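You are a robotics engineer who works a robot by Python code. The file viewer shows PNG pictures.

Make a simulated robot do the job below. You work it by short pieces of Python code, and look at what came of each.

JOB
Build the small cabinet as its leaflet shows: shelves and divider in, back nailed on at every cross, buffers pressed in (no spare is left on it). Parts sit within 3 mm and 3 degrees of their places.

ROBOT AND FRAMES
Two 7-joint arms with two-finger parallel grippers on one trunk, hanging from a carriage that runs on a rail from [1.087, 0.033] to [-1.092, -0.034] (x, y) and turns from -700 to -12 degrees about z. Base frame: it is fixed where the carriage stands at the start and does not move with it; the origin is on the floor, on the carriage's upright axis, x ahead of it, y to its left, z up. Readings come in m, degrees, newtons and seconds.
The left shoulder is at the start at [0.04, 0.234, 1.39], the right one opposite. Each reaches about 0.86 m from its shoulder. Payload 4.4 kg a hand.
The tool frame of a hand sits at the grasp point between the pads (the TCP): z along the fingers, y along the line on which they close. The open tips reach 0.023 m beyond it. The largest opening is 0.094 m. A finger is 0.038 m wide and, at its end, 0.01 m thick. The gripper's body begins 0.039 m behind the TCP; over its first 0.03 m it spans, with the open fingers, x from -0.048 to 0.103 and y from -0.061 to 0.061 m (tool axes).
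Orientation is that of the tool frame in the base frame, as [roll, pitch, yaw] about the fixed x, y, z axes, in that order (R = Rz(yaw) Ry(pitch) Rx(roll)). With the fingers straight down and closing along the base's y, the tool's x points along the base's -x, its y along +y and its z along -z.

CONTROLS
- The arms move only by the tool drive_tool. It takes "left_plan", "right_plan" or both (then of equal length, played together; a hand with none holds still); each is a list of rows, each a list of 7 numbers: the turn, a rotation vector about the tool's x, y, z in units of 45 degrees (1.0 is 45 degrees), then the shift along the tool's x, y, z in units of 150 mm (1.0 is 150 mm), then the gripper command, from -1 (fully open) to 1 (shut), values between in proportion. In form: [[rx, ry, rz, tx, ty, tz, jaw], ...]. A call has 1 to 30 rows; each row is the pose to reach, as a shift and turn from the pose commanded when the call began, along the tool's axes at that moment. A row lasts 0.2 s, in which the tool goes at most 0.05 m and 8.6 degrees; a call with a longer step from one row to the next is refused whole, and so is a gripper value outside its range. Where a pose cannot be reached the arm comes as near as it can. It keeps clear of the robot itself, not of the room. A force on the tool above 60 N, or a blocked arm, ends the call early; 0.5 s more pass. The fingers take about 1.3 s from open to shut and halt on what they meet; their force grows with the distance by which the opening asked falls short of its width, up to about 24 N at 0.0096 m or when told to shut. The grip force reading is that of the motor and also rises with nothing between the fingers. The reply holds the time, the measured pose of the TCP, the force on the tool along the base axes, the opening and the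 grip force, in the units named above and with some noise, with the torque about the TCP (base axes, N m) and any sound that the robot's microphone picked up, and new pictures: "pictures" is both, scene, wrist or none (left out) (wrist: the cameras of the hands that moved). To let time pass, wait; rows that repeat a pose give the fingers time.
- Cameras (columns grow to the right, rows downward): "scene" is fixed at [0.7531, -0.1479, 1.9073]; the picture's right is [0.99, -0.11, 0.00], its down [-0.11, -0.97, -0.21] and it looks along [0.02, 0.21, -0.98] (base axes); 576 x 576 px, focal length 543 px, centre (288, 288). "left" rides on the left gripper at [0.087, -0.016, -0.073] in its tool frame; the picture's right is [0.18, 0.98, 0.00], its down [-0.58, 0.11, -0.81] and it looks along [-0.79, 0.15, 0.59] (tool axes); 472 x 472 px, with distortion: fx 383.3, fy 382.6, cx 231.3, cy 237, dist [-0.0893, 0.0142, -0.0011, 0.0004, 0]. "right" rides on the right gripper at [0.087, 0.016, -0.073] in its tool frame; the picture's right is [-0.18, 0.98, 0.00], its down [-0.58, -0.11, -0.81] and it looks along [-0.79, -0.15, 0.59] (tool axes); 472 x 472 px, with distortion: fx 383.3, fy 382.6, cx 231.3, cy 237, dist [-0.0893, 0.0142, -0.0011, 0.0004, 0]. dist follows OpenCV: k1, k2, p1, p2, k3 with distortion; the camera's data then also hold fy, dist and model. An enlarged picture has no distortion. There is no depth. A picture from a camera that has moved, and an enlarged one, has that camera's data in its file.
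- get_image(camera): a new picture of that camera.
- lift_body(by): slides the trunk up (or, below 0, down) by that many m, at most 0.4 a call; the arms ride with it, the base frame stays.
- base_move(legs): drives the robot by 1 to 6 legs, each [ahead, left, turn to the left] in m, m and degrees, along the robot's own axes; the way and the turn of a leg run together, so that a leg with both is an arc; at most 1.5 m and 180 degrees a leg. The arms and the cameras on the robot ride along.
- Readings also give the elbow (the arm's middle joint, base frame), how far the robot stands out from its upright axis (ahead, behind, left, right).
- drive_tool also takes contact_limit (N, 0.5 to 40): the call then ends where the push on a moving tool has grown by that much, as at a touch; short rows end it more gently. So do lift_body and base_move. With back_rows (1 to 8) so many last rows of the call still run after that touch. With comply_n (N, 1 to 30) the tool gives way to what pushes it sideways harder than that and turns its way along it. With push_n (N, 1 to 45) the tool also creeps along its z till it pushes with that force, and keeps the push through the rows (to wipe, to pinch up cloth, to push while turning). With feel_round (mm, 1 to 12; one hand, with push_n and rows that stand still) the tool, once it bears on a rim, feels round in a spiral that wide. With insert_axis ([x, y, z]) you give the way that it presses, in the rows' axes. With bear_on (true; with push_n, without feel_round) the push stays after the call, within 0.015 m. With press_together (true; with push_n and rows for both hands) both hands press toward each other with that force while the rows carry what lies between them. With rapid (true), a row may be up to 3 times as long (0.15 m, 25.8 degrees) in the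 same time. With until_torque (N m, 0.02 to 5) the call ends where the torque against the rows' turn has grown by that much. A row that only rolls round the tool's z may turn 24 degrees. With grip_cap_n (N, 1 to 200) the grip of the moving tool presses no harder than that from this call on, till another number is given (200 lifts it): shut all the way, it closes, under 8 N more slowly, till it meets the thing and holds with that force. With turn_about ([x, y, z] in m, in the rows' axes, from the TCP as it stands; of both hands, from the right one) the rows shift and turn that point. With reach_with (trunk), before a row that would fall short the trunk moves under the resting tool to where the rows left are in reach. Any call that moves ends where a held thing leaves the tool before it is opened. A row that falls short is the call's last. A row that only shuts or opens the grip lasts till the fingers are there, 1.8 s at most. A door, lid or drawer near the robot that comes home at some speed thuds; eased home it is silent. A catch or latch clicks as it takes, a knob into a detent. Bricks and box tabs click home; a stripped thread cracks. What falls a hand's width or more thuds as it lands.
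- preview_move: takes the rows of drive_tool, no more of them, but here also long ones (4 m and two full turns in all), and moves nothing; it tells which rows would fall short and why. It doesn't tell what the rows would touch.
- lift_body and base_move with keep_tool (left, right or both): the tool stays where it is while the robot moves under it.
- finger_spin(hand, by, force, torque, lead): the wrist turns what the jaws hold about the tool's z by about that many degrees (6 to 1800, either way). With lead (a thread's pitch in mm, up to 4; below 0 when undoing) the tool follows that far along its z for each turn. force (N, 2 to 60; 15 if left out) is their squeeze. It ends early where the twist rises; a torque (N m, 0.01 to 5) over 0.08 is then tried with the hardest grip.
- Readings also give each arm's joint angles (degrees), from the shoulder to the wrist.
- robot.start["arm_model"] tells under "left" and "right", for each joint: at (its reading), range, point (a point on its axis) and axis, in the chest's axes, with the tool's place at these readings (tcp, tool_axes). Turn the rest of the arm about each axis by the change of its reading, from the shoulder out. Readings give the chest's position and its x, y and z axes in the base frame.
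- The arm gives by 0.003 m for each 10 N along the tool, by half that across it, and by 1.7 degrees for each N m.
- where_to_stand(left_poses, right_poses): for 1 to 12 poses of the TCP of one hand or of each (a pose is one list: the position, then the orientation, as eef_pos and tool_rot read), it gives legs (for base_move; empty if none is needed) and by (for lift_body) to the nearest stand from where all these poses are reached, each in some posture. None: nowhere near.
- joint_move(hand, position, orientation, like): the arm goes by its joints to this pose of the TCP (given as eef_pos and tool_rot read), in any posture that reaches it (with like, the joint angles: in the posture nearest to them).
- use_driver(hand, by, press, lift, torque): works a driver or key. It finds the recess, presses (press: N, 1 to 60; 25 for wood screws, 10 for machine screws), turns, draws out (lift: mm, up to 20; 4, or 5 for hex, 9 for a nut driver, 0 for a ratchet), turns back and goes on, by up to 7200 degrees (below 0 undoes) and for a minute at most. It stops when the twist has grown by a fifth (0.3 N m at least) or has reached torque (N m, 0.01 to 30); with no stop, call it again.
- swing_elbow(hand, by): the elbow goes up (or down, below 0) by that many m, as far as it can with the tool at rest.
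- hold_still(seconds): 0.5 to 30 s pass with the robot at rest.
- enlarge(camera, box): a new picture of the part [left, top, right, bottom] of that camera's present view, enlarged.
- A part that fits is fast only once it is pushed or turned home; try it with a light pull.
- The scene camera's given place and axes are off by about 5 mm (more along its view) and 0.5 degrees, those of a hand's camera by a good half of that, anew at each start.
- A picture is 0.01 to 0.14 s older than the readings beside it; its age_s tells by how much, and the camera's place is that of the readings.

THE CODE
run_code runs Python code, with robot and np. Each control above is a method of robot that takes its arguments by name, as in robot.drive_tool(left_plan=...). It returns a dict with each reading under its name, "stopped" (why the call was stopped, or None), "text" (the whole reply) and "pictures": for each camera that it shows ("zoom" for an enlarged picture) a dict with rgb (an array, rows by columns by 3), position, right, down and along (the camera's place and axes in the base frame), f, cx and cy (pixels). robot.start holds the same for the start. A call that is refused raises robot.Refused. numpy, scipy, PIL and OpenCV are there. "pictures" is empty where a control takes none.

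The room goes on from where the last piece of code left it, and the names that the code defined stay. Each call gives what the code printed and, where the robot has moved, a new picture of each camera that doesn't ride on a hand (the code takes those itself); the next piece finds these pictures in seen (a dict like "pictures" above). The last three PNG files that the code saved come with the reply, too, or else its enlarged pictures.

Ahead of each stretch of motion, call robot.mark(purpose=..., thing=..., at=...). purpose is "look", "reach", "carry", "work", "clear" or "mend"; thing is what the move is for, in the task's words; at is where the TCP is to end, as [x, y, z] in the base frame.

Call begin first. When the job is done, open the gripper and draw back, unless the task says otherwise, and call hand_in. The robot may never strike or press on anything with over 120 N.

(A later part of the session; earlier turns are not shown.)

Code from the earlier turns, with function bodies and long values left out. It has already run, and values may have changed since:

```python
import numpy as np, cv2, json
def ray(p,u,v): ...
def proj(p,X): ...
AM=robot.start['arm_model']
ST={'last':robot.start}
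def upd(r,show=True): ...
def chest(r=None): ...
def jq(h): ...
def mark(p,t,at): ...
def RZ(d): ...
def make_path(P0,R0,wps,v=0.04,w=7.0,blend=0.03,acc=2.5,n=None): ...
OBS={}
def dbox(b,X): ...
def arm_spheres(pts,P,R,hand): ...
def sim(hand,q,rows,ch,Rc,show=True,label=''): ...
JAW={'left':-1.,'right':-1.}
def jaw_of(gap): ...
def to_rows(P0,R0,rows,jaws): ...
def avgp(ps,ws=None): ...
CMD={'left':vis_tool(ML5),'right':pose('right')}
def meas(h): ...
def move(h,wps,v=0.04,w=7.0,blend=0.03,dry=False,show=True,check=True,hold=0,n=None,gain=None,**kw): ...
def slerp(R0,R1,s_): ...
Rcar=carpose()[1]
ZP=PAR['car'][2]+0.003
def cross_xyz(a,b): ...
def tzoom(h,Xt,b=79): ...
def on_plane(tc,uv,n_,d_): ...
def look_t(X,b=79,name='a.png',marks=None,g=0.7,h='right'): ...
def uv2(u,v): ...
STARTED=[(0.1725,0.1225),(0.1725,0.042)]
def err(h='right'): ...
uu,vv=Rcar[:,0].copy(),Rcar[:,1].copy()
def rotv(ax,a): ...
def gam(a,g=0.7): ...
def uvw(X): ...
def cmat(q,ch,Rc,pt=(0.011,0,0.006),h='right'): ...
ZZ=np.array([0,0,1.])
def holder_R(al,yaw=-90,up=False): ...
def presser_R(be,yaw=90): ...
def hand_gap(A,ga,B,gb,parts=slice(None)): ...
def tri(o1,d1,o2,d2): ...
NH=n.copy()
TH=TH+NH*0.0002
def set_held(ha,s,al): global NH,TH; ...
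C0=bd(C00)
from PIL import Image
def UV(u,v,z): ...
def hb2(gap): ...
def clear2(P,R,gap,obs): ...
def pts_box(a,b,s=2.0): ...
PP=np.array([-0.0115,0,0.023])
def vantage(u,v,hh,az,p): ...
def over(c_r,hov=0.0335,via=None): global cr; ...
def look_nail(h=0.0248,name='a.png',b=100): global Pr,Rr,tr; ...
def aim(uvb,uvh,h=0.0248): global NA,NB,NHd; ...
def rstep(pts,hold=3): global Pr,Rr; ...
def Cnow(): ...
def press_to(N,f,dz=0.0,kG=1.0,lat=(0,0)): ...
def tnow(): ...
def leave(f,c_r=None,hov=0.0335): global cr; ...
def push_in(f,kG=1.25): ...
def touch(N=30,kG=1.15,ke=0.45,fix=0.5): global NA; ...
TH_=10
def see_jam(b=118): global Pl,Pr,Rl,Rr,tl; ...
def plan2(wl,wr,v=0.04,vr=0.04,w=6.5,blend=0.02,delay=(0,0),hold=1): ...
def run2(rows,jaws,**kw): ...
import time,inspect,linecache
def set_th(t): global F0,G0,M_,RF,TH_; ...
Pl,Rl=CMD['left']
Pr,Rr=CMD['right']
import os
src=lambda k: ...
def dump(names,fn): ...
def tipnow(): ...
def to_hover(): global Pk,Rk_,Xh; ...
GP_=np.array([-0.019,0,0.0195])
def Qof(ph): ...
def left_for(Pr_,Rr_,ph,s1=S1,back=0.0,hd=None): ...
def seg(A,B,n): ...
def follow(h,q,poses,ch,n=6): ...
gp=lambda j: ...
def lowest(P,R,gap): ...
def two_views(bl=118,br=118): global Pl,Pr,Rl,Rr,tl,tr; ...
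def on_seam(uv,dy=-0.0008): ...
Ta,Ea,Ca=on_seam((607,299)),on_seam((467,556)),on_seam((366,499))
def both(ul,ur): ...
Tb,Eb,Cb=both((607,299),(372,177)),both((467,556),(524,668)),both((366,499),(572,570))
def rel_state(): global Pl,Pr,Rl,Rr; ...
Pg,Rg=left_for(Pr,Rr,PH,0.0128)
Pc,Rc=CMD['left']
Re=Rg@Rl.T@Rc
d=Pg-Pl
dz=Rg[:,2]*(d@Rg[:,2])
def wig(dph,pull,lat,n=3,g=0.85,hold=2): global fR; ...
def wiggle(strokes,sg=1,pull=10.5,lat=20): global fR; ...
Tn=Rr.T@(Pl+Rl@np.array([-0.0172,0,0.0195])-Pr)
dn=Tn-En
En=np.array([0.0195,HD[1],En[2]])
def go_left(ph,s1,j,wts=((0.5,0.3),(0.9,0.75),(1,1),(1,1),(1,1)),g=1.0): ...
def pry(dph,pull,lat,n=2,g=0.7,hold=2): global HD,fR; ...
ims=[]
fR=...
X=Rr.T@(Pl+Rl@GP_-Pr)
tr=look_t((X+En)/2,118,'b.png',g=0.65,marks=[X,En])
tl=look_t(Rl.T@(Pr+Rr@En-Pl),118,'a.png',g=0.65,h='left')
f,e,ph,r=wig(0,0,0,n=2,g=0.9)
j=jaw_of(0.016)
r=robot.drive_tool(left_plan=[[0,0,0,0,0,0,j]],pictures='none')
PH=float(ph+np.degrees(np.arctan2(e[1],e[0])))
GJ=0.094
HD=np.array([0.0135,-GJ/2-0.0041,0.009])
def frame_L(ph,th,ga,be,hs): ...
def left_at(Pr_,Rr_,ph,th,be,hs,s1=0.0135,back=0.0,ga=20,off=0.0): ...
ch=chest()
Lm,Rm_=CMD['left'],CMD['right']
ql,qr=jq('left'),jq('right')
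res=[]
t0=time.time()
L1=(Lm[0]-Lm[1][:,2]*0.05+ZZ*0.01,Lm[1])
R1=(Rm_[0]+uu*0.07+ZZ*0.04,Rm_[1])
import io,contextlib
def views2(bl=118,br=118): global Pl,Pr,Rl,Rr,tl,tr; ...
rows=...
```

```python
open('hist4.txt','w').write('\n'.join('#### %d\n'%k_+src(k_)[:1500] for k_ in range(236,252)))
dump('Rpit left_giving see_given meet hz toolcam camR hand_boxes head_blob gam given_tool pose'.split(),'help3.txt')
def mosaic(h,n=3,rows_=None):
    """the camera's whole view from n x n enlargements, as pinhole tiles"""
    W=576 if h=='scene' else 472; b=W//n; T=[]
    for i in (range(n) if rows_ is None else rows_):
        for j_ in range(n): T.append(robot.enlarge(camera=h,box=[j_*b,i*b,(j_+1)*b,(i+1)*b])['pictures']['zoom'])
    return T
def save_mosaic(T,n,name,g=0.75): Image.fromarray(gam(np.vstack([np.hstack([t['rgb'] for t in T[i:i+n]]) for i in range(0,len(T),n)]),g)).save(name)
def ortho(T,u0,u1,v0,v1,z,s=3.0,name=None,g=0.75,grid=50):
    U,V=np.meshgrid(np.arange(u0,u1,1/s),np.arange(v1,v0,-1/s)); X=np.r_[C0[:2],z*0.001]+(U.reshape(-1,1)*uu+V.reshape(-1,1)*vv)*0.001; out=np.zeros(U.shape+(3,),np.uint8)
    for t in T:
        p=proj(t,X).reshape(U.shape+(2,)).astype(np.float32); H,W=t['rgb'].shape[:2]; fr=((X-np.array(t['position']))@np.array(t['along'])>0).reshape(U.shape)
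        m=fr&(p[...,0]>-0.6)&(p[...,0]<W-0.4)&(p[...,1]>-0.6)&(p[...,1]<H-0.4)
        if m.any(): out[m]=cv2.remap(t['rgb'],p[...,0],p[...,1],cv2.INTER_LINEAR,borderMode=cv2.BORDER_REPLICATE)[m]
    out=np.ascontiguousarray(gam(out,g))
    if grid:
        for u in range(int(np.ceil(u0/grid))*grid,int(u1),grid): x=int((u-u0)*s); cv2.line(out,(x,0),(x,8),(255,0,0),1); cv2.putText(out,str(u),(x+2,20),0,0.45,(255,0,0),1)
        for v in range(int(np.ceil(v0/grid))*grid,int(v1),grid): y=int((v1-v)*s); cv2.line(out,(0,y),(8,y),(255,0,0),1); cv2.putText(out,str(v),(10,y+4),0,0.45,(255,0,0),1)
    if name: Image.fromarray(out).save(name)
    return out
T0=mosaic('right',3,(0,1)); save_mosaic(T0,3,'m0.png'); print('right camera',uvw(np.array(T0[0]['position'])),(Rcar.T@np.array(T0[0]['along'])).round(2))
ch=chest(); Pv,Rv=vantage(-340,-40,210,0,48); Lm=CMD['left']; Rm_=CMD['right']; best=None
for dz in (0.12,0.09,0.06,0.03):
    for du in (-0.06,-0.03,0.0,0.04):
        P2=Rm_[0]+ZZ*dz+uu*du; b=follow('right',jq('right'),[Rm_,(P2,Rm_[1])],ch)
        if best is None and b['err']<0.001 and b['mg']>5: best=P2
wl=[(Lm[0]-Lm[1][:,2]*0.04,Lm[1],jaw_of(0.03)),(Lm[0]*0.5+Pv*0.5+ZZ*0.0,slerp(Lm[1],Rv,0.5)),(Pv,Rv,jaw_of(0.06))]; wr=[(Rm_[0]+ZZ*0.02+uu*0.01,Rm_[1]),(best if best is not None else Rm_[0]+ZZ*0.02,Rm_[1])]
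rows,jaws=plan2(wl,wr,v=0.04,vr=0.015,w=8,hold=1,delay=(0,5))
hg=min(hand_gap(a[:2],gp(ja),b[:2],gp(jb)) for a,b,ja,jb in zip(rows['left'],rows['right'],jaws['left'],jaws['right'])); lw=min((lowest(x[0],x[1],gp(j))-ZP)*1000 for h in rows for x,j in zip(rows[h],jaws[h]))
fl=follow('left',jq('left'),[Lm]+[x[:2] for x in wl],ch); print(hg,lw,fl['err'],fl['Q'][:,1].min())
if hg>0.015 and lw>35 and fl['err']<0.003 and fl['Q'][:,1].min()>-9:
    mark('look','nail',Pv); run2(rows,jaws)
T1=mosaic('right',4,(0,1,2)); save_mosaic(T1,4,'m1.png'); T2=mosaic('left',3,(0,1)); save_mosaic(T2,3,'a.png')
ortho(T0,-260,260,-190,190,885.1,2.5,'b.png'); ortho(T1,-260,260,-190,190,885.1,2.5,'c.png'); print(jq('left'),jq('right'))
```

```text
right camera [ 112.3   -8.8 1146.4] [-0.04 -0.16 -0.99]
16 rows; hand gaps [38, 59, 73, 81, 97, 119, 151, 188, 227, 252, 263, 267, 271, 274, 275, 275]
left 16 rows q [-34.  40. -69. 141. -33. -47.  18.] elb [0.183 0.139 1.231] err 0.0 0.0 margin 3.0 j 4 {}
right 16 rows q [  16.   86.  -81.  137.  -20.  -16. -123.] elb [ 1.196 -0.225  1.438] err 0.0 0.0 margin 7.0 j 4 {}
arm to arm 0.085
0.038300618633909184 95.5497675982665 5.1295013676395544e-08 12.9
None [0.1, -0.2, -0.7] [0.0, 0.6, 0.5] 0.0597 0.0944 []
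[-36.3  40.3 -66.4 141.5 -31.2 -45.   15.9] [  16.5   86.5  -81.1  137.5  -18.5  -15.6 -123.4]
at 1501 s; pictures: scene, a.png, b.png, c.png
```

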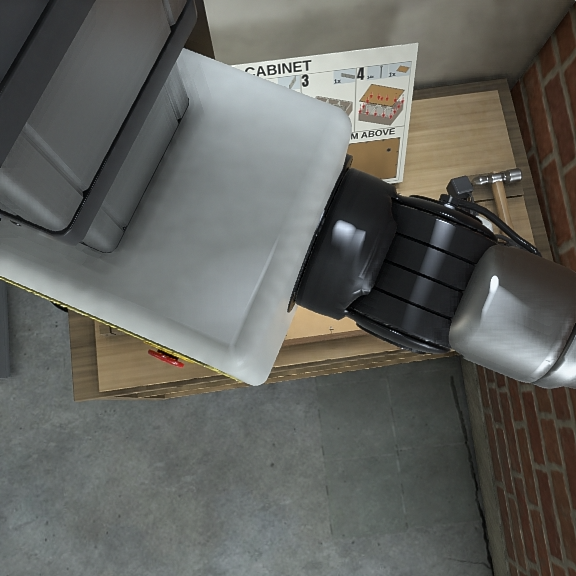

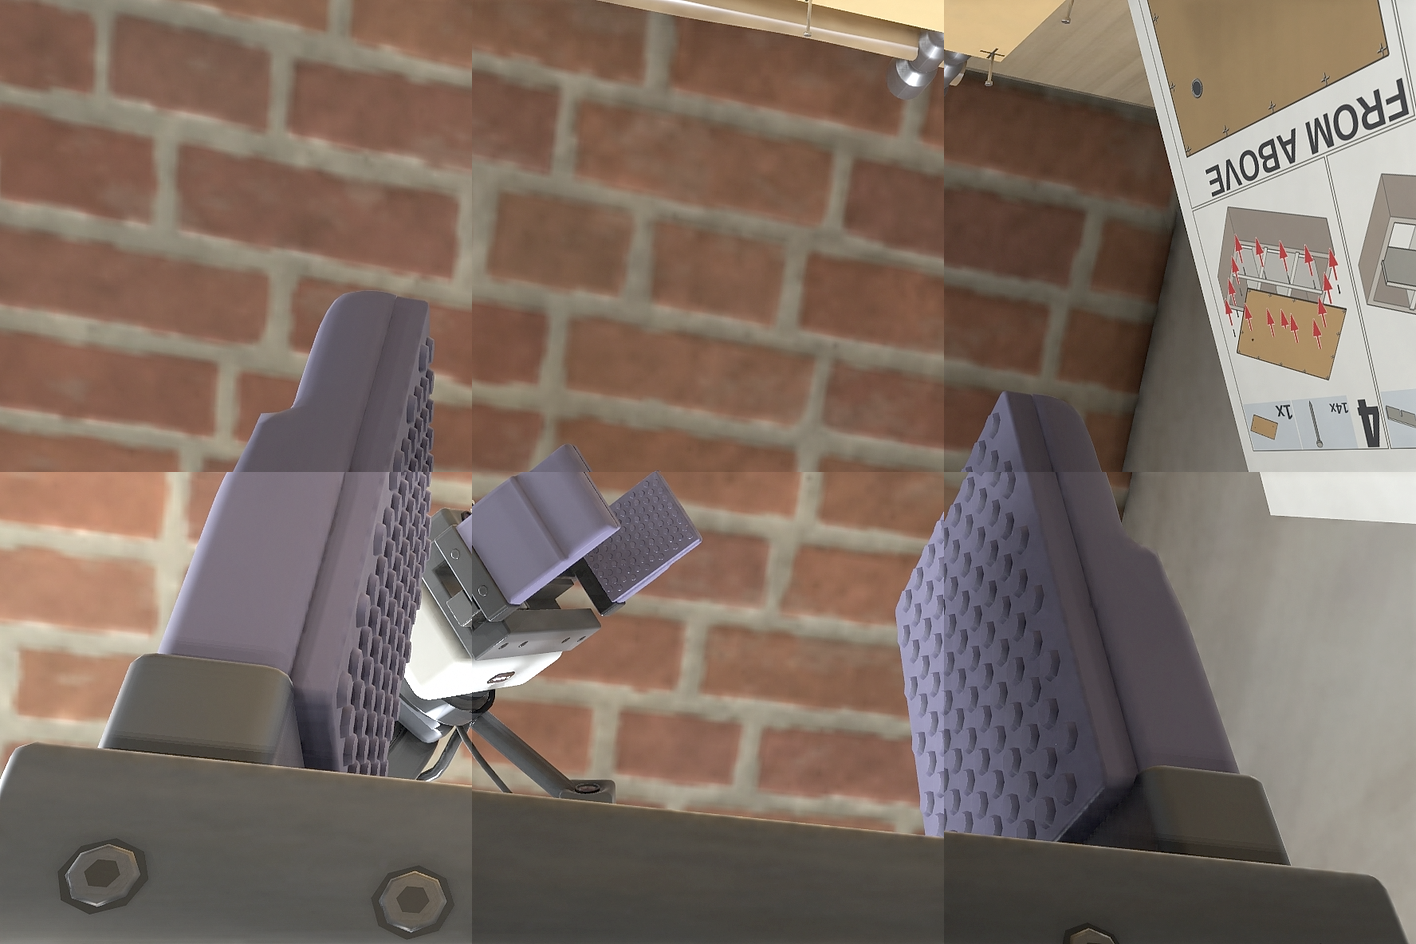

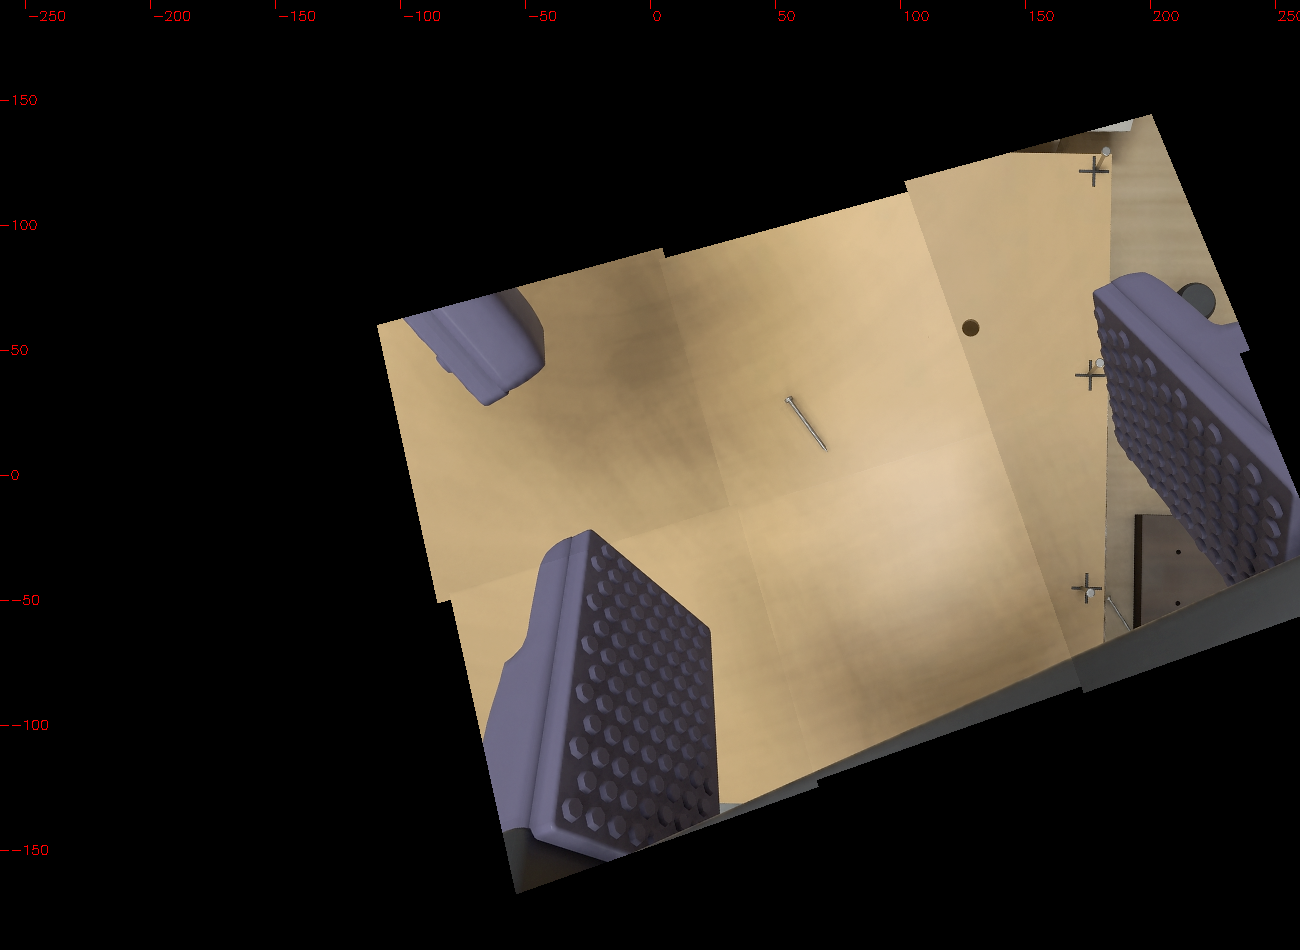

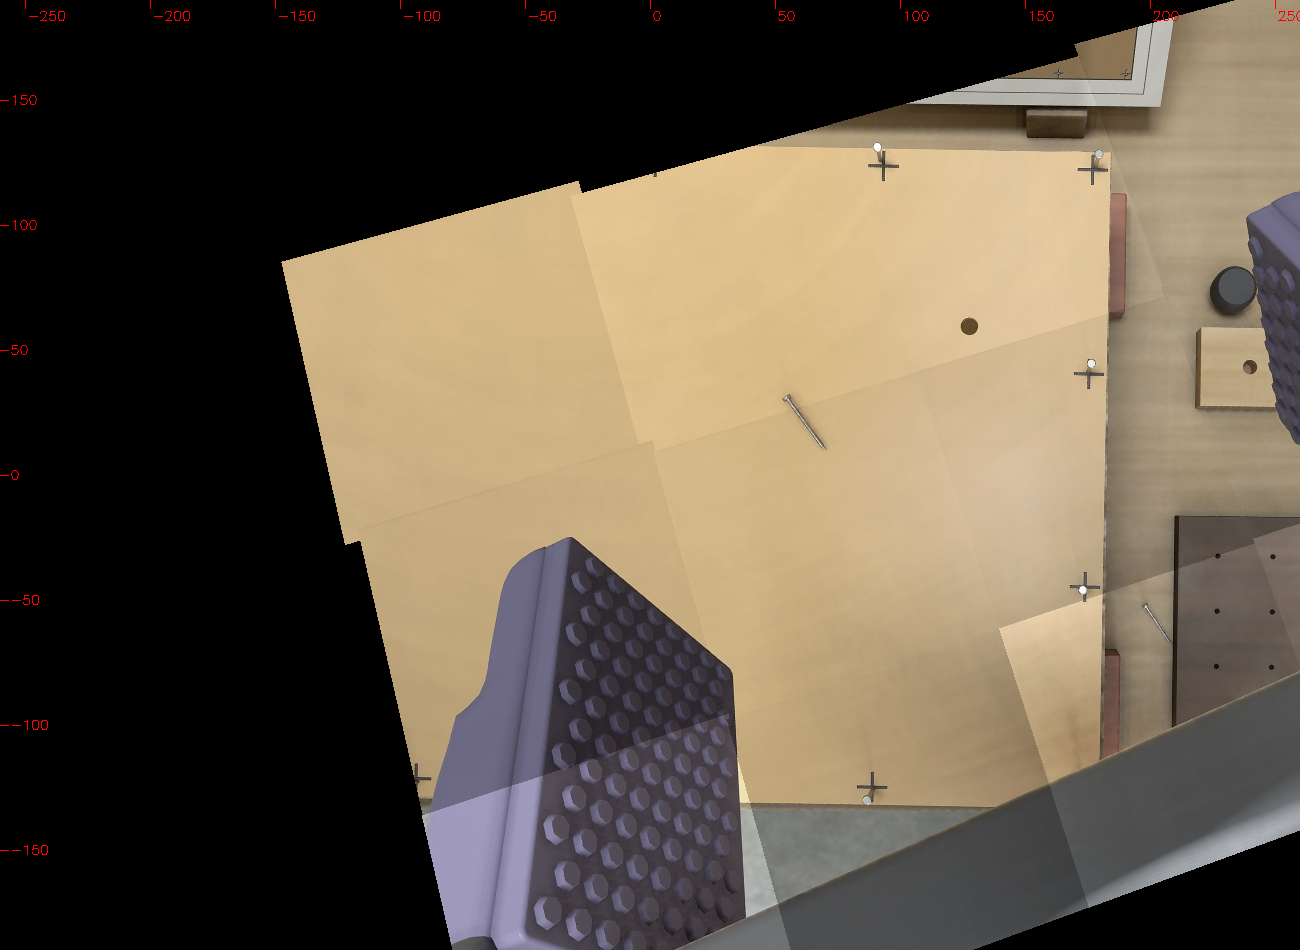

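View /workdir/runs/start0/hist4.txt

```text
     1	#### 236
     2	F=ramp(np.array([-0.0002,-0.0005,-0.0013])); strip(ims[3:])
     3	
     4	#### 237
     5	Pm=np.mean([x[0] for x in meas('right')],0); P,R=CMD['right']
     6	R27=Rot.from_rotvec(Rcar[:,1]*np.radians(25)).as_matrix()@Rot.from_rotvec(Rcar[:,0]*np.radians(-1.5)).as_matrix()@Rd
     7	Tn=np.array([0.015,-0.001,0.0405]); spot=cross_xyz(*cr)-Rcar[:,0]*0.02
     8	P27=spot-R27@Tn
     9	mark('mend','nail',P27)
    10	r=move('right',[(Pm+[0,0,0.013],R),(P27+[0,0,0.003],R27),(P27,R27)],v=0.02,w=7,blend=0.004,pictures='none',gain=0,show=False,check=False)
    11	print('err',(err()*1000).round(1),r['right_contact_force'])
    12	tc2=look_t([0.012,0,0.016],118,'b.png',marks=MK)
    13	r=grip('right',jaw_of(0.0052),1,pictures='none')
    14	tc2=look_t([0.012,0,0.024],118,'a.png',marks=MK); p=lzoom(spot+[0,0,0.008],40); Image.fromarray(p['rgb'][::-1,::-1]).save('b.png')
    15	
    16	#### 238
    17	import linecache
    18	ks=sorted([k_ for k_ in linecache.cache if k_.startswith('code')],key=lambda s:int(s[4:]))
    19	print(ks[:2],ks[-2:])
    20	txt={k_:''.join(linecache.cache[k_][2]) for k_ in ks}
    21	idx=[i for i,k_ in enumerate(ks) if 'meet(' in txt[k_]]
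    22	print([ks[i] for i in idx])
    23	i0=[i for i,k_ in enumerate(ks) if "for n in ['move','move2','nudge','grip','over','see_cross','press'" in txt[k_]][0]
    24	for k_ in ks[i0-9:i0]: print('#####',k_); print(txt[k_])
    25	
    26	#### 239
    27	P,R=avgp(list(meas('right')))
    28	def onw(uv,h): return P+R@on_plane(tc2,uv2(*uv),R[2],ZP+h-P[2])
    29	t0=onw((383,212),0.0001); t1=onw((496,752),0.00175); dirn=(t1-t0); print(t0,t1,np.linalg.norm(dirn)); dirn[2]=0; dirn/=np.linalg.norm(dirn)
    30	yawn=np.degrees(np.arctan2(-dirn[1],-dirn[0])); Rp=down(yawn); print(yawn,Rp[:,0],Rd[:,0])
    31	hd=t1.copy(); Pp=hd-Rp@[0.0115,0,0]; Pp[2]=ZP+0.023
    32	mark('mend','nail',Pp)
    33	r=move('right',[(Pp+[0,0,0.012],Rp,jaw_of(0.012)),(Pp+[0,0,0.0065],Rp)],v=0.02,blend=0.003,check=False,pictures='none',gain=0,show=False)
    34	E=err(); P,R=CMD['right']; P=P+R@E; print(E*1000)
    35	Xh=R.T@(hd-P); Xt=R.T@(t0-P)
    36	tc=look_t((Xh+Xt)/2,140,marks=[Xh,Xt],g=0.8)
    37	
    38	#### 240
    39	a=look_t([0.026,0.008,0.029],170,'a.png',g=0.8); t_=time.time(); time.sleep(1.0)
    40	b=look_t([0.026,0.008,0.029],170,'b.png',g=0.8)
    41	print(robot.get_image(camera='right')['text'][:200])
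    42	
    43	#### 241
    44	tc2=b
    45	t0=onw((408,112),0.0005); t1=onw((675,534),0.00175); dirn=(t1-t0); print(t0,t1,np.linalg.norm(dirn)); dirn[2]=0; dirn/=np.linalg.norm(dirn)
    46	yawn=np.degrees(np.arctan2(-dirn[1],-dirn[0])); Rp=down(yawn); print(yawn)
    47	hd=t1.copy(); Pp=hd-Rp@[0.0115,0,0]; Pp[2]=ZP+0.023
    48	mark('mend','nail',Pp)
    49	r=move('right',[(Pp+[0,0,0.0065],Rp,jaw_of(0.014))],v=0.015,check=False,pictures='none',gain=0,show=False,hold=1)
    50	E=err(); P,R=CMD['right']; P=P+R@E; print(E*1000)
    51	Xh=R.T@(hd-P); Xt=R.T@(t0-P); print(Xh*1000)
    52	tc=look_t((Xh+Xt)/2,140,marks=[Xh,Xt],g=0.8)
    53	
    54	#### 242
    55	P,R=CMD['right']
    56	r=move('right',[(P+R@[0.0,0.0,0.004],R),(P+R@[0.0,0.0,0.0085],R)],n=4,blend=0.001,check=False,contact_limit=2.5,pictures='none')
    57	r=grip('right',1.0,2,pictures='none')
    58	r=nudge('right',[0,0,-15],n=3,show=True)
    59	tc=look_t([0.025,0,0.0215],140,marks=[[0.012,0,0.0215],[0.0376,0,0.0225]],g=0.8)
    60	pl=lzoom(CMD['right'][0]+Rp@[0.02,0,0.022],79); Image.fromarray(pl['rgb'][::-1,::-1]).save('b.png')
    61	
    62	#### 243
    63	TN=np.array([0.0366,-0.0006,0.0222])
    64	Nw=np.array([0.90,0.17,0.99]); Pr_,Rr_,Pl_,Rl_=meet(Nw,43,67); Pc,Rc_=CMD['left']
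    65	wl=[(Pl_-Rl_[:,2]*0.12+[0,0,-0.025],slerp(Rc_,Rl_,0.8),jaw_of(0.03)),(Pl_-Rl_[:,2]*0.05,Rl_,jaw_of(0.016)),(Pl_-Rl_[:,2]*0.016,Rl_)]
    66	Pr,Rr=CMD['right']; wr=[(Pr+[-0.01,0,0.03],slerp(Rr,Rr_,0.2)),(Pr_,Rr_)]
    67	c_,Rc0=chest(); q_=sim('left',jq('left'),make_path(*CMD['left'],wl),c_,Rc0)
    68	assert q_[1]>-7 and q_[5]<-8
    69	mark('mend','nail',Pl_)
    70	r=move2(wl,wr,pictures='none',blend=0.02)
    71	Pl,Rl=avgp(list(meas('left'))); Pr,Rr=avgp(list(meas('right')))
    72	Xn=Rl.T@(Pr+Rr@TN-Pl); print(Xn*1000)
    73	tl=look_t(Xn-[0.008,0,0],118,h='left',g=0.7,marks=[Xn,Xn-[0.0177,0,0]])
    74	tr=look_t(TN,200,name='b.png',g=0.8,marks=[TN,Rr.T@(Pl+Rl@[-0.0186,0.008,0.023]-Pr),Rr.T@(Pl+Rl@[-0.0186,-0.008,0.023]-Pr)])
    75	
    76	#### 244
    77	r=nudge('left',[-2.4,2.4,15.8],n=3,show=False,hold=1)
    78	tl=look_t([-0.0186,0,0.017],100,h='left',g=0.7,marks=[[-0.0116,0,0.017],[-0.0293,0,0.017]])
    79	Pl,Rl=avgp(list(meas('left'))); Pr,Rr=avgp(list(meas('right'))); print(Rl.T@(Pr+Rr@TN-Pl)*1000)
    80	tr=look_t(TN,160,name='b.png',g=0.8,marks=[TN,TN-[0.007,0,0]])
    81	
    82	#### 245
    83	P,R=CMD['left']
    84	r=move('left',[(P+R@[0,-0.0005,0],R,1.0)],n=1,check=False,pictures='none',gain=0,show=False)
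    85	r=grip('left',1.0,1,pictures='none')
    86	assert r['left_finger_gap']<0.002 and r['left_grasp_force']>20
    87	r=grip('right',jaw_of(0.012),1,pictures='none')
    88	HL=np.array([-0.0375,-0.0005,0.018])
    89	Ph=np.array([0.935,0.16,1.03]); Pl_,Rl_=left_giving(Ph,Rh)
    90	Pr,Rr=CMD['right']; Pc,Rc_=CMD['left']
    91	mark('mend','nail',Ph)
    92	r=move2([(Pc+[0.003,-0.003,0.0],Rc_),(Pl_,Rl_)],[(Pr-Rr[:,2]*0.03,Rr),(Ph-Rh[:,2]*0.06,Rh),(Ph-Rh[:,2]*0.024,Rh)],v=0.04,vr=0.008,blend=0.008,delay=(2,0),pictures='none')
    93	Pl,Rl=avgp(list(meas('left'))); Pr,Rr=avgp(list(meas('right')))
    94	Xh=Rr.T@(Pl+Rl@HL-Pr); Xe=Rr.T@(Pl+Rl@[-0.0186,0,0.018]-Pr); print(Xh*1000)
    95	tr=look_t((Xh+Xe)/2,118,g=0.8,marks=[Xh,Xe])
    96	tl=look_t(HL+[0.004,0,0],100,h='left',name='b.png',g=0.7,marks=[HL,Rl.T@(Pr+Rr@[0.0186,0.006,0.023]-Pl),Rl.T@(Pr+Rr@[0.0186,-0.006,0.023]-Pl)])
    97	
    98	#### 246
    99	Xs=on_plane(tr,uv2(497,635),np.array([0,0,1.]),0.0310); print(Xs*1000)
   100	d=(Xs-[0.0132,-0.0001,0.0132])*1000
   101	r=nudge('right',d,n=3,hold=1,show=False)
   102	Pl,Rl=avgp(list(meas('left'))); Pr,Rr=avgp(list(meas('right'))); print(Rr.T@(Pl+Rl@HL-Pr)*1000)
   103	tr=look_t([0.0132,0,0.02],118,g=0.8,marks=[[0.0132,-0.0001,0.0132],[0.0132,-0.0001,0.032]])
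   104	
   105	#### 247
   106	r=nudge('right',[0.9,-1.7,0.6],n=1,hold=2,show=False)
   107	Pl,Rl=avgp(list(meas('left'))); Pr,Rr=avgp(list(meas('right'))); print(Rr.T@(Pl+Rl@HL-Pr)*1000)
   108	tr=look_t([0.0132,0,0.02],118,g=0.8,marks=[[0.0132,-0.0001,0.0132],[0.0132,-0.0001,0.032]])
   109	
   110	#### 248
   111	r=shut(0.7)
   112	def in_pads(name='a.png'):
   113	    tc=tzoom('right',np.array([0.012,0,0.02]),118); tc['rgb']=np.clip((tc['rgb']/255.)**0.7*255,0,255).astype(np.uint8)
   114	    show_t(tc,[[x,Y0,z] for x in (0.011,0.013,0.015) for z in (0.0056,0.012)],name); print([ (x,z,(proj(tc,np.array([x,Y0,z]))[0]*2+1).round()) for x in (0.011,0.013,0.015) for z in (0.0056,0.012)]); return tc
   115	tc=in_pads()
   116	
   117	#### 249
   118	TIP=np.array([0.0128,0.0005,0.0389])
   119	mark('carry','nail',over(cr,0.007,TIP))
   120	r=grip('left',jaw_of(0.016),1,pictures='none')
   121	Pl,Rl=CMD['left']; Pr,Rr=CMD['right']
   122	r=move2([(Pl-Rl[:,2]*0.04,Rl,jaw_of(0.04)),(PL+[0.08,0,0.015],RL,-1.0),(PL,RL,-1.0)],[(Pr-Rr[:,2]*0.008+[0.012,0,0],Rr),(over(cr,0.05,TIP),Rd),(over(cr,0.007,TIP),Rd)],v=0.04,vr=0.025,blend=0.012,delay=(0,1),pictures='none',show=False,gain=0)
   123	MK=[[0.013,0,0.0056],[0.013,0,0.0119],[0.012,0,0.0318]]
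   124	print('err',(err()*1000).round(1)); hover_look(cr)
   125	
   126	#### 250
   127	T_,lx=aim((484,232),(476,418),(497,220),(449,511))
   128	r=press3(cr,X,T_,(0,np.radians(0.8)),F=16,slip=0.0,ks=(0.35,0.65,0.88,1,1,1))
   129	ims=[both_views(cr,marks=MK)]; strip(ims); F=np.array(r['right_mean force']); print(headv(ims[0]))
   130	
   131	#### 251
   132	mark('work','nail',CMD['right'][0]+[0,0,0.003])
   133	F=load(F,19,0.0008); strip(ims)
   134	
```

View /workdir/runs/start0/help3.txt

```text
     1	def Rpit(th,psi=0.0):
     2	    t=np.radians(th); return rotv(np.array([0,0,1.]),psi)@Rcar@np.array([[-np.cos(t),0,np.sin(t)],[0,1,0],[-np.sin(t),0,-np.cos(t)]])
     3	
     4	def left_giving(Pr,Rr,hz_=0.007):
     5	    zl=-Rr[:,1]; xl=Rr[:,2]; Rl=np.stack([xl,np.cross(zl,xl),zl],1)
     6	    return Pr+Rr@[0.0115,0,hz_]-Rl@HL,Rl
     7	
     8	def see_given():
     9	    global Pl,Rl,Pr,Rr,tr,Xh,Xe
    10	    Pl,Rl=avgp(list(meas('left'))); Pr,Rr=avgp(list(meas('right')))
    11	    Xh=Rr.T@(Pl+Rl@HL-Pr); Xe=Rr.T@(Pl+Rl@[-0.0186,0,0.0226]-Pr); print(Xh*1000,Xe*1000,ST['last']['left_finger_gap'],(err()*1000).round(1),(err('left')*1000).round(1))
    12	    tr=look_t((Xh+Xe)/2,118,g=0.8,marks=[Xh,Xe])
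    13	
    14	def meet(Nw,beta=33,alpha=79):
    15	    Rr=Rot.from_rotvec(Rcar[:,1]*np.radians(beta)).as_matrix()@Rd; Pr=Nw-Rr@TN
    16	    zl=Rcar@[np.sin(np.radians(alpha)),0,-np.cos(np.radians(alpha))]; xl=-Rcar[:,1]; Rl=np.stack([xl,np.cross(zl,xl),zl],1)
    17	    return Pr,Rr,Nw-Rl@[-0.0116,0,0.017],Rl
    18	
    19	def hz(cam,u,v,b=79):
    20	    u=int(np.clip(u-b/2,0,472-b)); v=int(np.clip(v-b/2,0,472-b))
    21	    p=dict(robot.enlarge(camera=cam,box=[u,v,u+b,v+b])['pictures']['zoom']); p['cx']-=.5; p['cy']-=.5; p['cam']=cam; return p
    22	
    23	def toolcam(h,pr=None,f=1149.,cx=743.,cy=762.):
    24	    pr=pr or PAR; t_,Rm=MOUNT[h]; c_=pr[h]; Rc_=Rm@Rot.from_rotvec(c_[:3]).as_matrix()
    25	    return dict(position=t_+Rm@c_[3:],right=Rc_[:,0],down=Rc_[:,1],along=Rc_[:,2],f=f,cx=cx,cy=cy)
    26	
    27	def camR(p):
    28	    M=np.array([p['right'],p['down'],p['along']],float).T
    29	    u,s,vt=np.linalg.svd(M); return u@vt
    30	
    31	def hand_boxes(gap):
    32	    g=gap/2
    33	    B=[((-0.019,g,-0.015),(0.019,g+0.013,0.023)),((-0.019,-g-0.013,-0.015),(0.019,-g,0.023)),((-0.019,-g-0.02,-0.039),(0.019,g+0.02,-0.015)),
    34	       ((-0.03,-0.061,-0.069),(0.03,0.061,-0.039)),((-0.049,-0.018,-0.095),(-0.03,0.018,-0.039)),((0.03,-0.035,-0.1),(0.115,0.035,-0.045)),((-0.035,-0.045,-0.15),(0.035,0.045,-0.069))]
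    35	    return [(np.array(a),np.array(b)) for a,b in B]
    36	
    37	def head_blob(tc,uv0,rad):
    38	    g_=cv2.GaussianBlur(tc['rgb'].astype(np.float32).mean(2),(0,0),0.8); im=tc['rgb'].astype(int)
    39	    pu=cv2.dilate(((im[...,2]>im[...,1]+6)&(im[...,2]>im[...,0]-2)).astype(np.uint8),np.ones((5,5)))>0
    40	    yy,xx=np.mgrid[:g_.shape[0],:g_.shape[1]]; near=(np.hypot(xx-uv0[0],yy-uv0[1])<rad*3.6)&~pu
    41	    bg=np.median(g_[near]); m=((g_>bg*1.45+4)&near).astype(np.uint8)
    42	    m=cv2.morphologyEx(m,cv2.MORPH_CLOSE,np.ones((3,3))); m=cv2.morphologyEx(m,cv2.MORPH_OPEN,cv2.getStructuringElement(cv2.MORPH_ELLIPSE,(int(rad*1.25)|1,)*2))
    43	    n_,lab,st_,ce=cv2.connectedComponentsWithStats(m)
    44	    if n_<2: return None
    45	    i=1+st_[1:,4].argmax(); x,y,w_,h_,_=st_[i]
    46	    return np.array([x+(w_-1)/2,y+h_-0.5-w_/2*0.87]),w_
    47	
    48	def gam(a,g=0.7): return np.clip((a/255.)**g*255,0,255).astype(np.uint8)
    49	
    50	def given_tool(p):
    51	    t_,Rm=MOUNT[p['cam']]; R=p['given'][1]@Rm.T; return p['given'][0]-R@t_,R
    52	
    53	def pose(h,r=None):
    54	    r=r or ST['last']
    55	    return np.array(r[h+'_eef_pos'],float),Rot.from_euler('xyz',r[h+'_tool_rot'],degrees=True).as_matrix()
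    56	
    57	
```

View /workdir/runs/start0/m1.png

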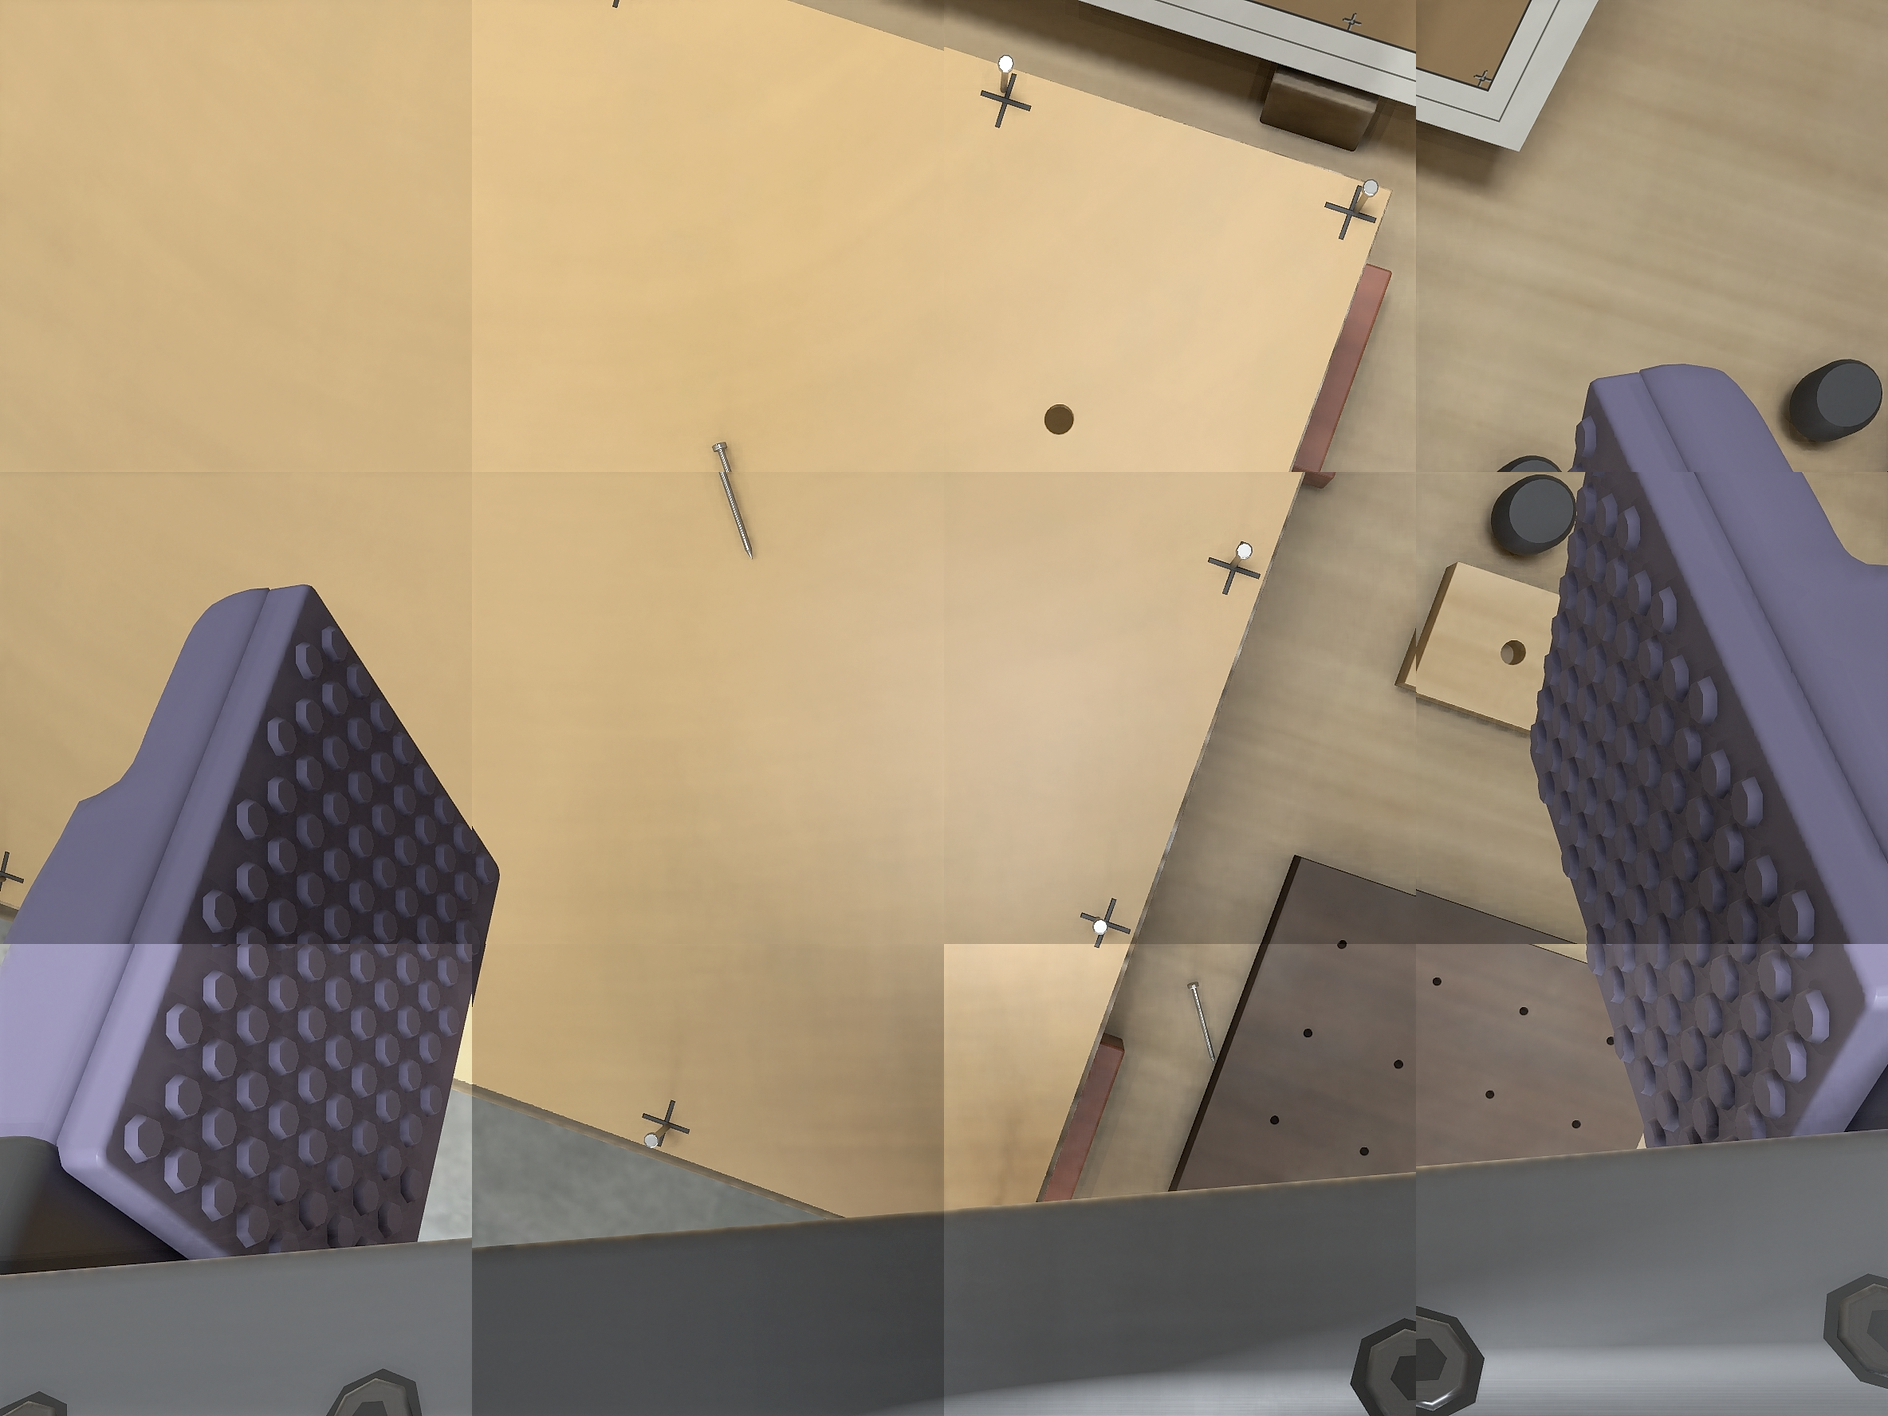

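```python
print(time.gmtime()[3:6])
LH=UV(55.0,31.0,885.1+1.8); LT=UV(70.8,10.0,885.1+0.8); n0=LT-LH; n0[2]=0; n0/=np.linalg.norm(n0); AZ=float(np.degrees(np.arctan2(n0@vv,n0@uu))); print('azimuth',AZ)
CN=np.array([-0.019,0,0.023])
def Rlying(n,th=47):
    t=np.radians(th); z=n*np.sin(t)-ZZ*np.cos(t); x=n*np.cos(t)+ZZ*np.sin(t); return np.c_[x,np.cross(z,x),z]
Rq=Rlying(n0); Xc=LT-n0*0.0152; Xc[2]=ZP; Pq=Xc-Rq@CN; ch=chest(); Lm=CMD['left']; out=[]
print('check',np.abs(holder_R(47,-90+AZ)@RZ(180)-Rq).max())
set_th(10); cr=(-0.1725,-0.042); DV=0.0; set_held(15.2,1.4,40.5); Rh=holder_R(35,-90-TH_); Ph=cross_xyz(*cr)+ZZ*0.01-Rh@TH
for sg in (1,-1):
    Pa=Pq+ZZ*0.075-n0*0.02; ways=[(Lm[0]+(Pa-Lm[0])*t,holder_R(48-t,-90+AZ*t)@RZ(sg*180*t)) for t in (0.25,0.5,0.75,1)]+[(Pq+ZZ*0.03,Rq),(Pq+ZZ*0.009,Rq)]
    a=follow('left',jq('left'),[Lm]+ways+[(Pq,Rq)],ch); Pb=Ph+ZZ*0.07
    back=[(Pa+(Pb-Pa)*t,holder_R(47-12*t,-90+AZ*(1-t)-TH_*t)@RZ(sg*180*(1-t))) for t in (0,0.25,0.5,0.75,1)]+[(Ph,Rh)]
    b=follow('left',a['q'],[(Pq,Rq)]+back,ch)
    print(sg,round(a['err'],4),round(a['mg']),round(a['tr']),a['q'].round(0),'j2',a['Q'][:,1].min().round(0),'elbow y',round(max(o[1][3][1] for o in a['o']),3),'back',round(b['err'],4),round(b['mg']),b['q'].round(0))
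    if a['err']<0.002 and a['Q'][:,1].min()>-9 and max(o[1][3][1] for o in a['o'])<0.41: out.append((min(a['mg'],15)-0.01*a['tr'],sg,ways))
NAILS=[c_ for c_ in STARTED if c_!=cr]
def nail_pts(lst,h=0.021): return np.array([cross_xyz(*c_)+ZZ*z for c_ in lst for z in (0.008,0.015,h)])
def see_lying(b=118):
    global Pl,Rl,tl
    Pl,Rl=avgp(list(meas('left'))); mk=[Rl.T@(x-Pl) for x in (LH,LT,np.r_[(Pl+Rl@CN)[:2],ZP+0.0013])]; tl=look_t((mk[0]+mk[1])/2,b,'a.png',g=0.75,marks=mk,h='left')
    print('marks',(proj(tl,mk)*2+.5).round(0).tolist(),'corner above the back',round(((Pl+Rl@CN)[2]-ZP)*1000,1),'err',(err('left')*1000).round(1))
if out:
    _,SG,ways=max(out,key=lambda o:o[0]); wl=[(P_,R_,jaw_of(0.026)) for P_,R_ in ways]; rows=make_path(*Lm,wl,0.04,8,0.02)
    g=min(clear2(x[0],x[1],0.026,{'n':nail_pts(NAILS)})['n'][0] for x in rows); lw=[round((lowest(x[0],x[1],0.026)-ZP)*1000) for x in rows]; hg=min(hand_gap(x[:2],0.04,CMD['right'],0.094) for x in rows)
    print(len(rows),'nails',g,lw,'right',round(hg,3)); sim('left',jq('left'),rows,*ch)
    pv=robot.preview_move(left_plan=to_rows(*Lm,rows[1::2],[0.0]*len(rows[1::2])))['text']; print(pv[:300])
    if g>8 and hg>0.012 and pv.startswith('every'):
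        mark('mend','nail',Pq); r=move('left',wl,v=0.04,w=8,blend=0.02,hold=2,gain=0,show=False,check=False,pictures='none'); print(r['stopped'],r['left_contact_force'],jq('left')); see_lying()
        Image.fromarray(gam(robot.get_image(camera='left')['pictures']['left']['rgb'],0.8)).resize((944,944),Image.BICUBIC).save('b.png')
```

```text
(17, 5, 15)
azimuth -53.042894233505216
check 2.220446049250313e-16
1 0.0 4 554 [  55.  -10. -138.   73.   -6.    1. -116.] j2 -10.0 elbow y 0.447 back 0.0 9 [-23.  28. -67. 108. -15. -39.   6.]
-1 0.0 4 395 [ -8. -18. -29.  73.  29. -72.  86.] j2 -18.0 elbow y 0.127 back 0.0 6 [-17.  30. -74. 108. -18. -41.  15.]
at 1501 s; pictures: none, as the robot has not moved
```

```python
def chest_for(x,hd,z):
    b=ST['last']['robot x, y, heading']; c,Rc=chest(); o=RZ(hd-b[2])@(c-[b[0],b[1],0]); o[2]=z
    return np.array([x,b[1]+(x-b[0])*0.0307,0])+o,RZ(hd-b[2])@Rc
def ride(pose_,ch2):
    c,Rc=chest(); return ch2[0]+ch2[1]@Rc.T@(pose_[0]-c),ch2[1]@Rc.T@pose_[1]
def room_gap(h,a):
    best=9
    for (qq,pts,e_,ea),x in zip(a['o'],a['tg']):
        X,r_,nm=arm_spheres(pts,x[0],x[1],h); k_=[i for i,s_ in enumerate(nm) if s_ in('upper','elbow','fore','wrist')]
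        for kx in ('wall','brick','leaflet','bench','nails'): best=min(best,float((dbox(OBS[kx],X[k_])-r_[k_]).min()))
    return best
def pick_ways(L0,sg,turn):
    Pa=Pq+ZZ*0.075-n0*0.02
    return [(L0[0]+(Pa-L0[0])*t,holder_R(48-t,-90+turn*(1-t)+AZ*t)@RZ(sg*180*t)) for t in (0.25,0.5,0.75,1)]+[(Pq+ZZ*0.03,Rq),(Pq+ZZ*0.009,Rq)]
def start_poses(th,ga=40,be=13):
    Rh=holder_R(ga,-90-th); Rp=presser_R(be,90-th); T=cross_xyz(*cr); return (T-Rh@TH,Rh),(T-Rh@NH*0.0262-Rp@PP,Rp)
def back_ways(sg,th,hov=0.004):
    (Ph,Rh),_=start_poses(th); Pa=Pq+ZZ*0.075-n0*0.02; Pb=Ph+ZZ*0.07
    return [(Pa+(Pb-Pa)*t,holder_R(47-7*t,-90+AZ*(1-t)-th*t)@RZ(sg*180*(1-t))) for t in (0,0.25,0.5,0.75,1)]+[(Ph+ZZ*hov,Rh)]
def right_ways(R0_,sg,th,hov=0.012):
    _,(Pp,Rp)=start_poses(th); Pb=Pp+ZZ*0.075+uu*0.04; Rm=Rp@RZ(180); dR=lambda t:slerp(R0_[1],Rm,t)
    return [(R0_[0]+(Pb-R0_[0])*t**2,dR(t)@RZ(sg*180*t)) for t in (0.25,0.5,0.75,1)]+[(Pp+ZZ*hov,Rp)]
bx,by,bh=ST['last']['robot x, y, heading']; cz=chest()[0][2]; res=[]; t0=time.time()
for x in (bx-0.08,bx,bx+0.07):
  for hd in (30,37,44,52,bh):
    for z in (cz,cz-0.05):
      c2=chest_for(x,hd,z); L0=ride(CMD['left'],c2); R0_=ride(CMD['right'],c2)
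      for sg in (1,-1):
        a=follow('left',jq('left'),[L0]+pick_ways(L0,sg,hd-bh)+[(Pq,Rq)],c2)
        if a['err']>0.002 or a['Q'][:,1].min()<-7 or room_gap('left',a)<0.015: continue
        for th in (10,28):
            b=follow('left',a['q'],[(Pq,Rq)]+back_ways(sg,th),c2)
            if b['err']>0.002 or b['Q'][:,1].min()<-7 or room_gap('left',b)<0.015: continue
            for s2 in (1,-1):
                c=follow('right',jq('right'),[R0_]+right_ways(R0_,s2,th),c2)
                if c['err']>0.002 or c['Q'][:,1].min()<-5 or room_gap('right',c)<0.02: continue
                lo,hi=np.array(AM['left']['range']).T; mg=lambda h,q:np.minimum(q-np.array(AM[h]['range'])[:,0],np.array(AM[h]['range'])[:,1]-q).min()
                m_=min(mg('left',a['q']),mg('left',b['q']),mg('right',c['q']))
                res.append((min(m_,15)+min(a['Q'][:,1].min(),0)-0.008*(a['tr']+b['tr']+c['tr'])-20*abs(x-bx)-30*abs(z-cz)-0.03*abs(hd-bh),round(x,3),hd,round(z,3),sg,th,s2,round(m_),a['q'].round(0),b['q'].round(0),c['q'].round(0)))
res.sort(key=lambda r:-r[0]); print(len(res),round(time.time()-t0))
for r_ in res[:5]: print(r_)
def stand(x,hd,z=None):
    b=ST['last']['robot x, y, heading']; legs=[]
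    if abs(x-b[0])>0.005: d=RZ(-b[2])@np.array([x-b[0],(x-b[0])*0.0307,0]); legs.append([float(d[0]),float(d[1]),0.0])
    if abs(hd-b[2])>0.5: legs.append([0.0,0.0,float(hd-b[2])])
    if legs: r=robot.base_move(legs=legs); upd(r,False); print('base',r['robot x, y, heading'],r['stopped'])
    if z is not None and abs(z-chest()[0][2])>0.008: r=robot.lift_body(by=float(z-chest()[0][2])); upd(r,False); print('chest',chest()[0],r['stopped'])
    for h in CMD: CMD[h]=avgp(list(meas(h)))
if res:
    _,x,hd,z,SG,th,S2=res[0][:7]; set_th(th); mark('mend','nail',Pq); stand(x,hd,z); ch=chest(); Lm=CMD['left']
    wl=[(P_,R_,jaw_of(0.026)) for P_,R_ in pick_ways(Lm,SG,hd-bh)]; rows=make_path(*Lm,wl,0.04,8,0.02)
    g=min(clear2(x[0],x[1],0.026,{'n':nail_pts(NAILS)})['n'][0] for x in rows); lw=[round((lowest(x[0],x[1],0.026)-ZP)*1000) for x in rows]; hg=min(hand_gap(x[:2],0.04,CMD['right'],0.094) for x in rows)
    print(len(rows),'nails',g,lw,'right',round(hg,3)); sim('left',jq('left'),rows,*ch)
    pv=robot.preview_move(left_plan=to_rows(*Lm,rows[1::2],[0.0]*len(rows[1::2])))['text']; print(pv[:300])
    if g>8 and hg>0.012 and pv.startswith('every'):
        r=move('left',wl,v=0.04,w=8,blend=0.02,hold=2,gain=0,show=False,check=False,pictures='none'); print(r['stopped'],r['left_contact_force'],jq('left')); see_lying()
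        Image.fromarray(gam(robot.get_image(camera='left')['pictures']['left']['rgb'],0.8)).resize((944,944),Image.BICUBIC).save('b.png')
```

```text
10 4
(np.float64(3.493289641641227), 0.708, 30, np.float64(1.49), -1, 28, 1, 22, array([-23.,   1., -21.,  98.,  40., -58., 101.]), array([-44.,  29., -50., 104., -42., -19.,  27.]), array([ -9.,  19., -83., 110.,   1., -81., -41.]))
(np.float64(2.6630813473873367), 0.708, 37, np.float64(1.49), -1, 28, 1, 22, array([-20.,  -1., -24.,  95.,  39., -62.,  98.]), array([-38.,  34., -57., 106., -32., -21.,  19.]), array([-11.,  19., -82., 110.,  -1., -80., -36.]))
(np.float64(1.7804676025466024), 0.708, 37, np.float64(1.49), -1, 10, 1, 14, array([-20.,  -1., -24.,  95.,  39., -62.,  98.]), array([-52.,  21., -41., 103., -52., -16.,  35.]), array([ -5.,  18., -86., 109.,   6., -83., -49.]))
(np.float64(0.8464408030159845), 0.708, 44, np.float64(1.49), -1, 28, 1, 20, array([-18.,  -3., -26.,  92.,  37., -66.,  95.]), array([-31.,  37., -63., 107., -22., -23.,  11.]), array([-13.,  19., -80., 111.,  -3., -79., -30.]))
(np.float64(0.6897795523302512), 0.708, 44, np.float64(1.49), -1, 10, 1, 20, array([-18.,  -3., -26.,  92.,  37., -66.,  95.]), array([-45.,  27., -48., 105., -43., -19.,  29.]), array([ -7.,  18., -84., 110.,   4., -82., -44.]))
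base [0.7085, 0.0249, 31.7] None
25 nails 32.4 [169, 164, 157, 152, 149, 148, 149, 147, 142, 137, 133, 127, 120, 113, 106, 100, 95, 90, 86, 82, 78, 71, 40, 17, 9] right 0.168
 25 rows q [-23.   1. -22.  99.  39. -60. 102.] elb [0.524 0.175 1.133] err 0.0 0.0 margin 3.0 j 4 {'carcass': (0.038, 'box'), 'nails': (0.012, 'box')}
every row is in reach
None [0.3, -0.5, -0.2] [-22.8   0.2 -21.8  99.1  38.8 -60.8 101.2]
marks [[442.0, 732.0], [503.0, 223.0], [455.0, 521.0]] corner above the back 9.6 err [ 0.4 -0.7 -0.5]
at 1509 s; pictures: scene, a.png, b.png
```

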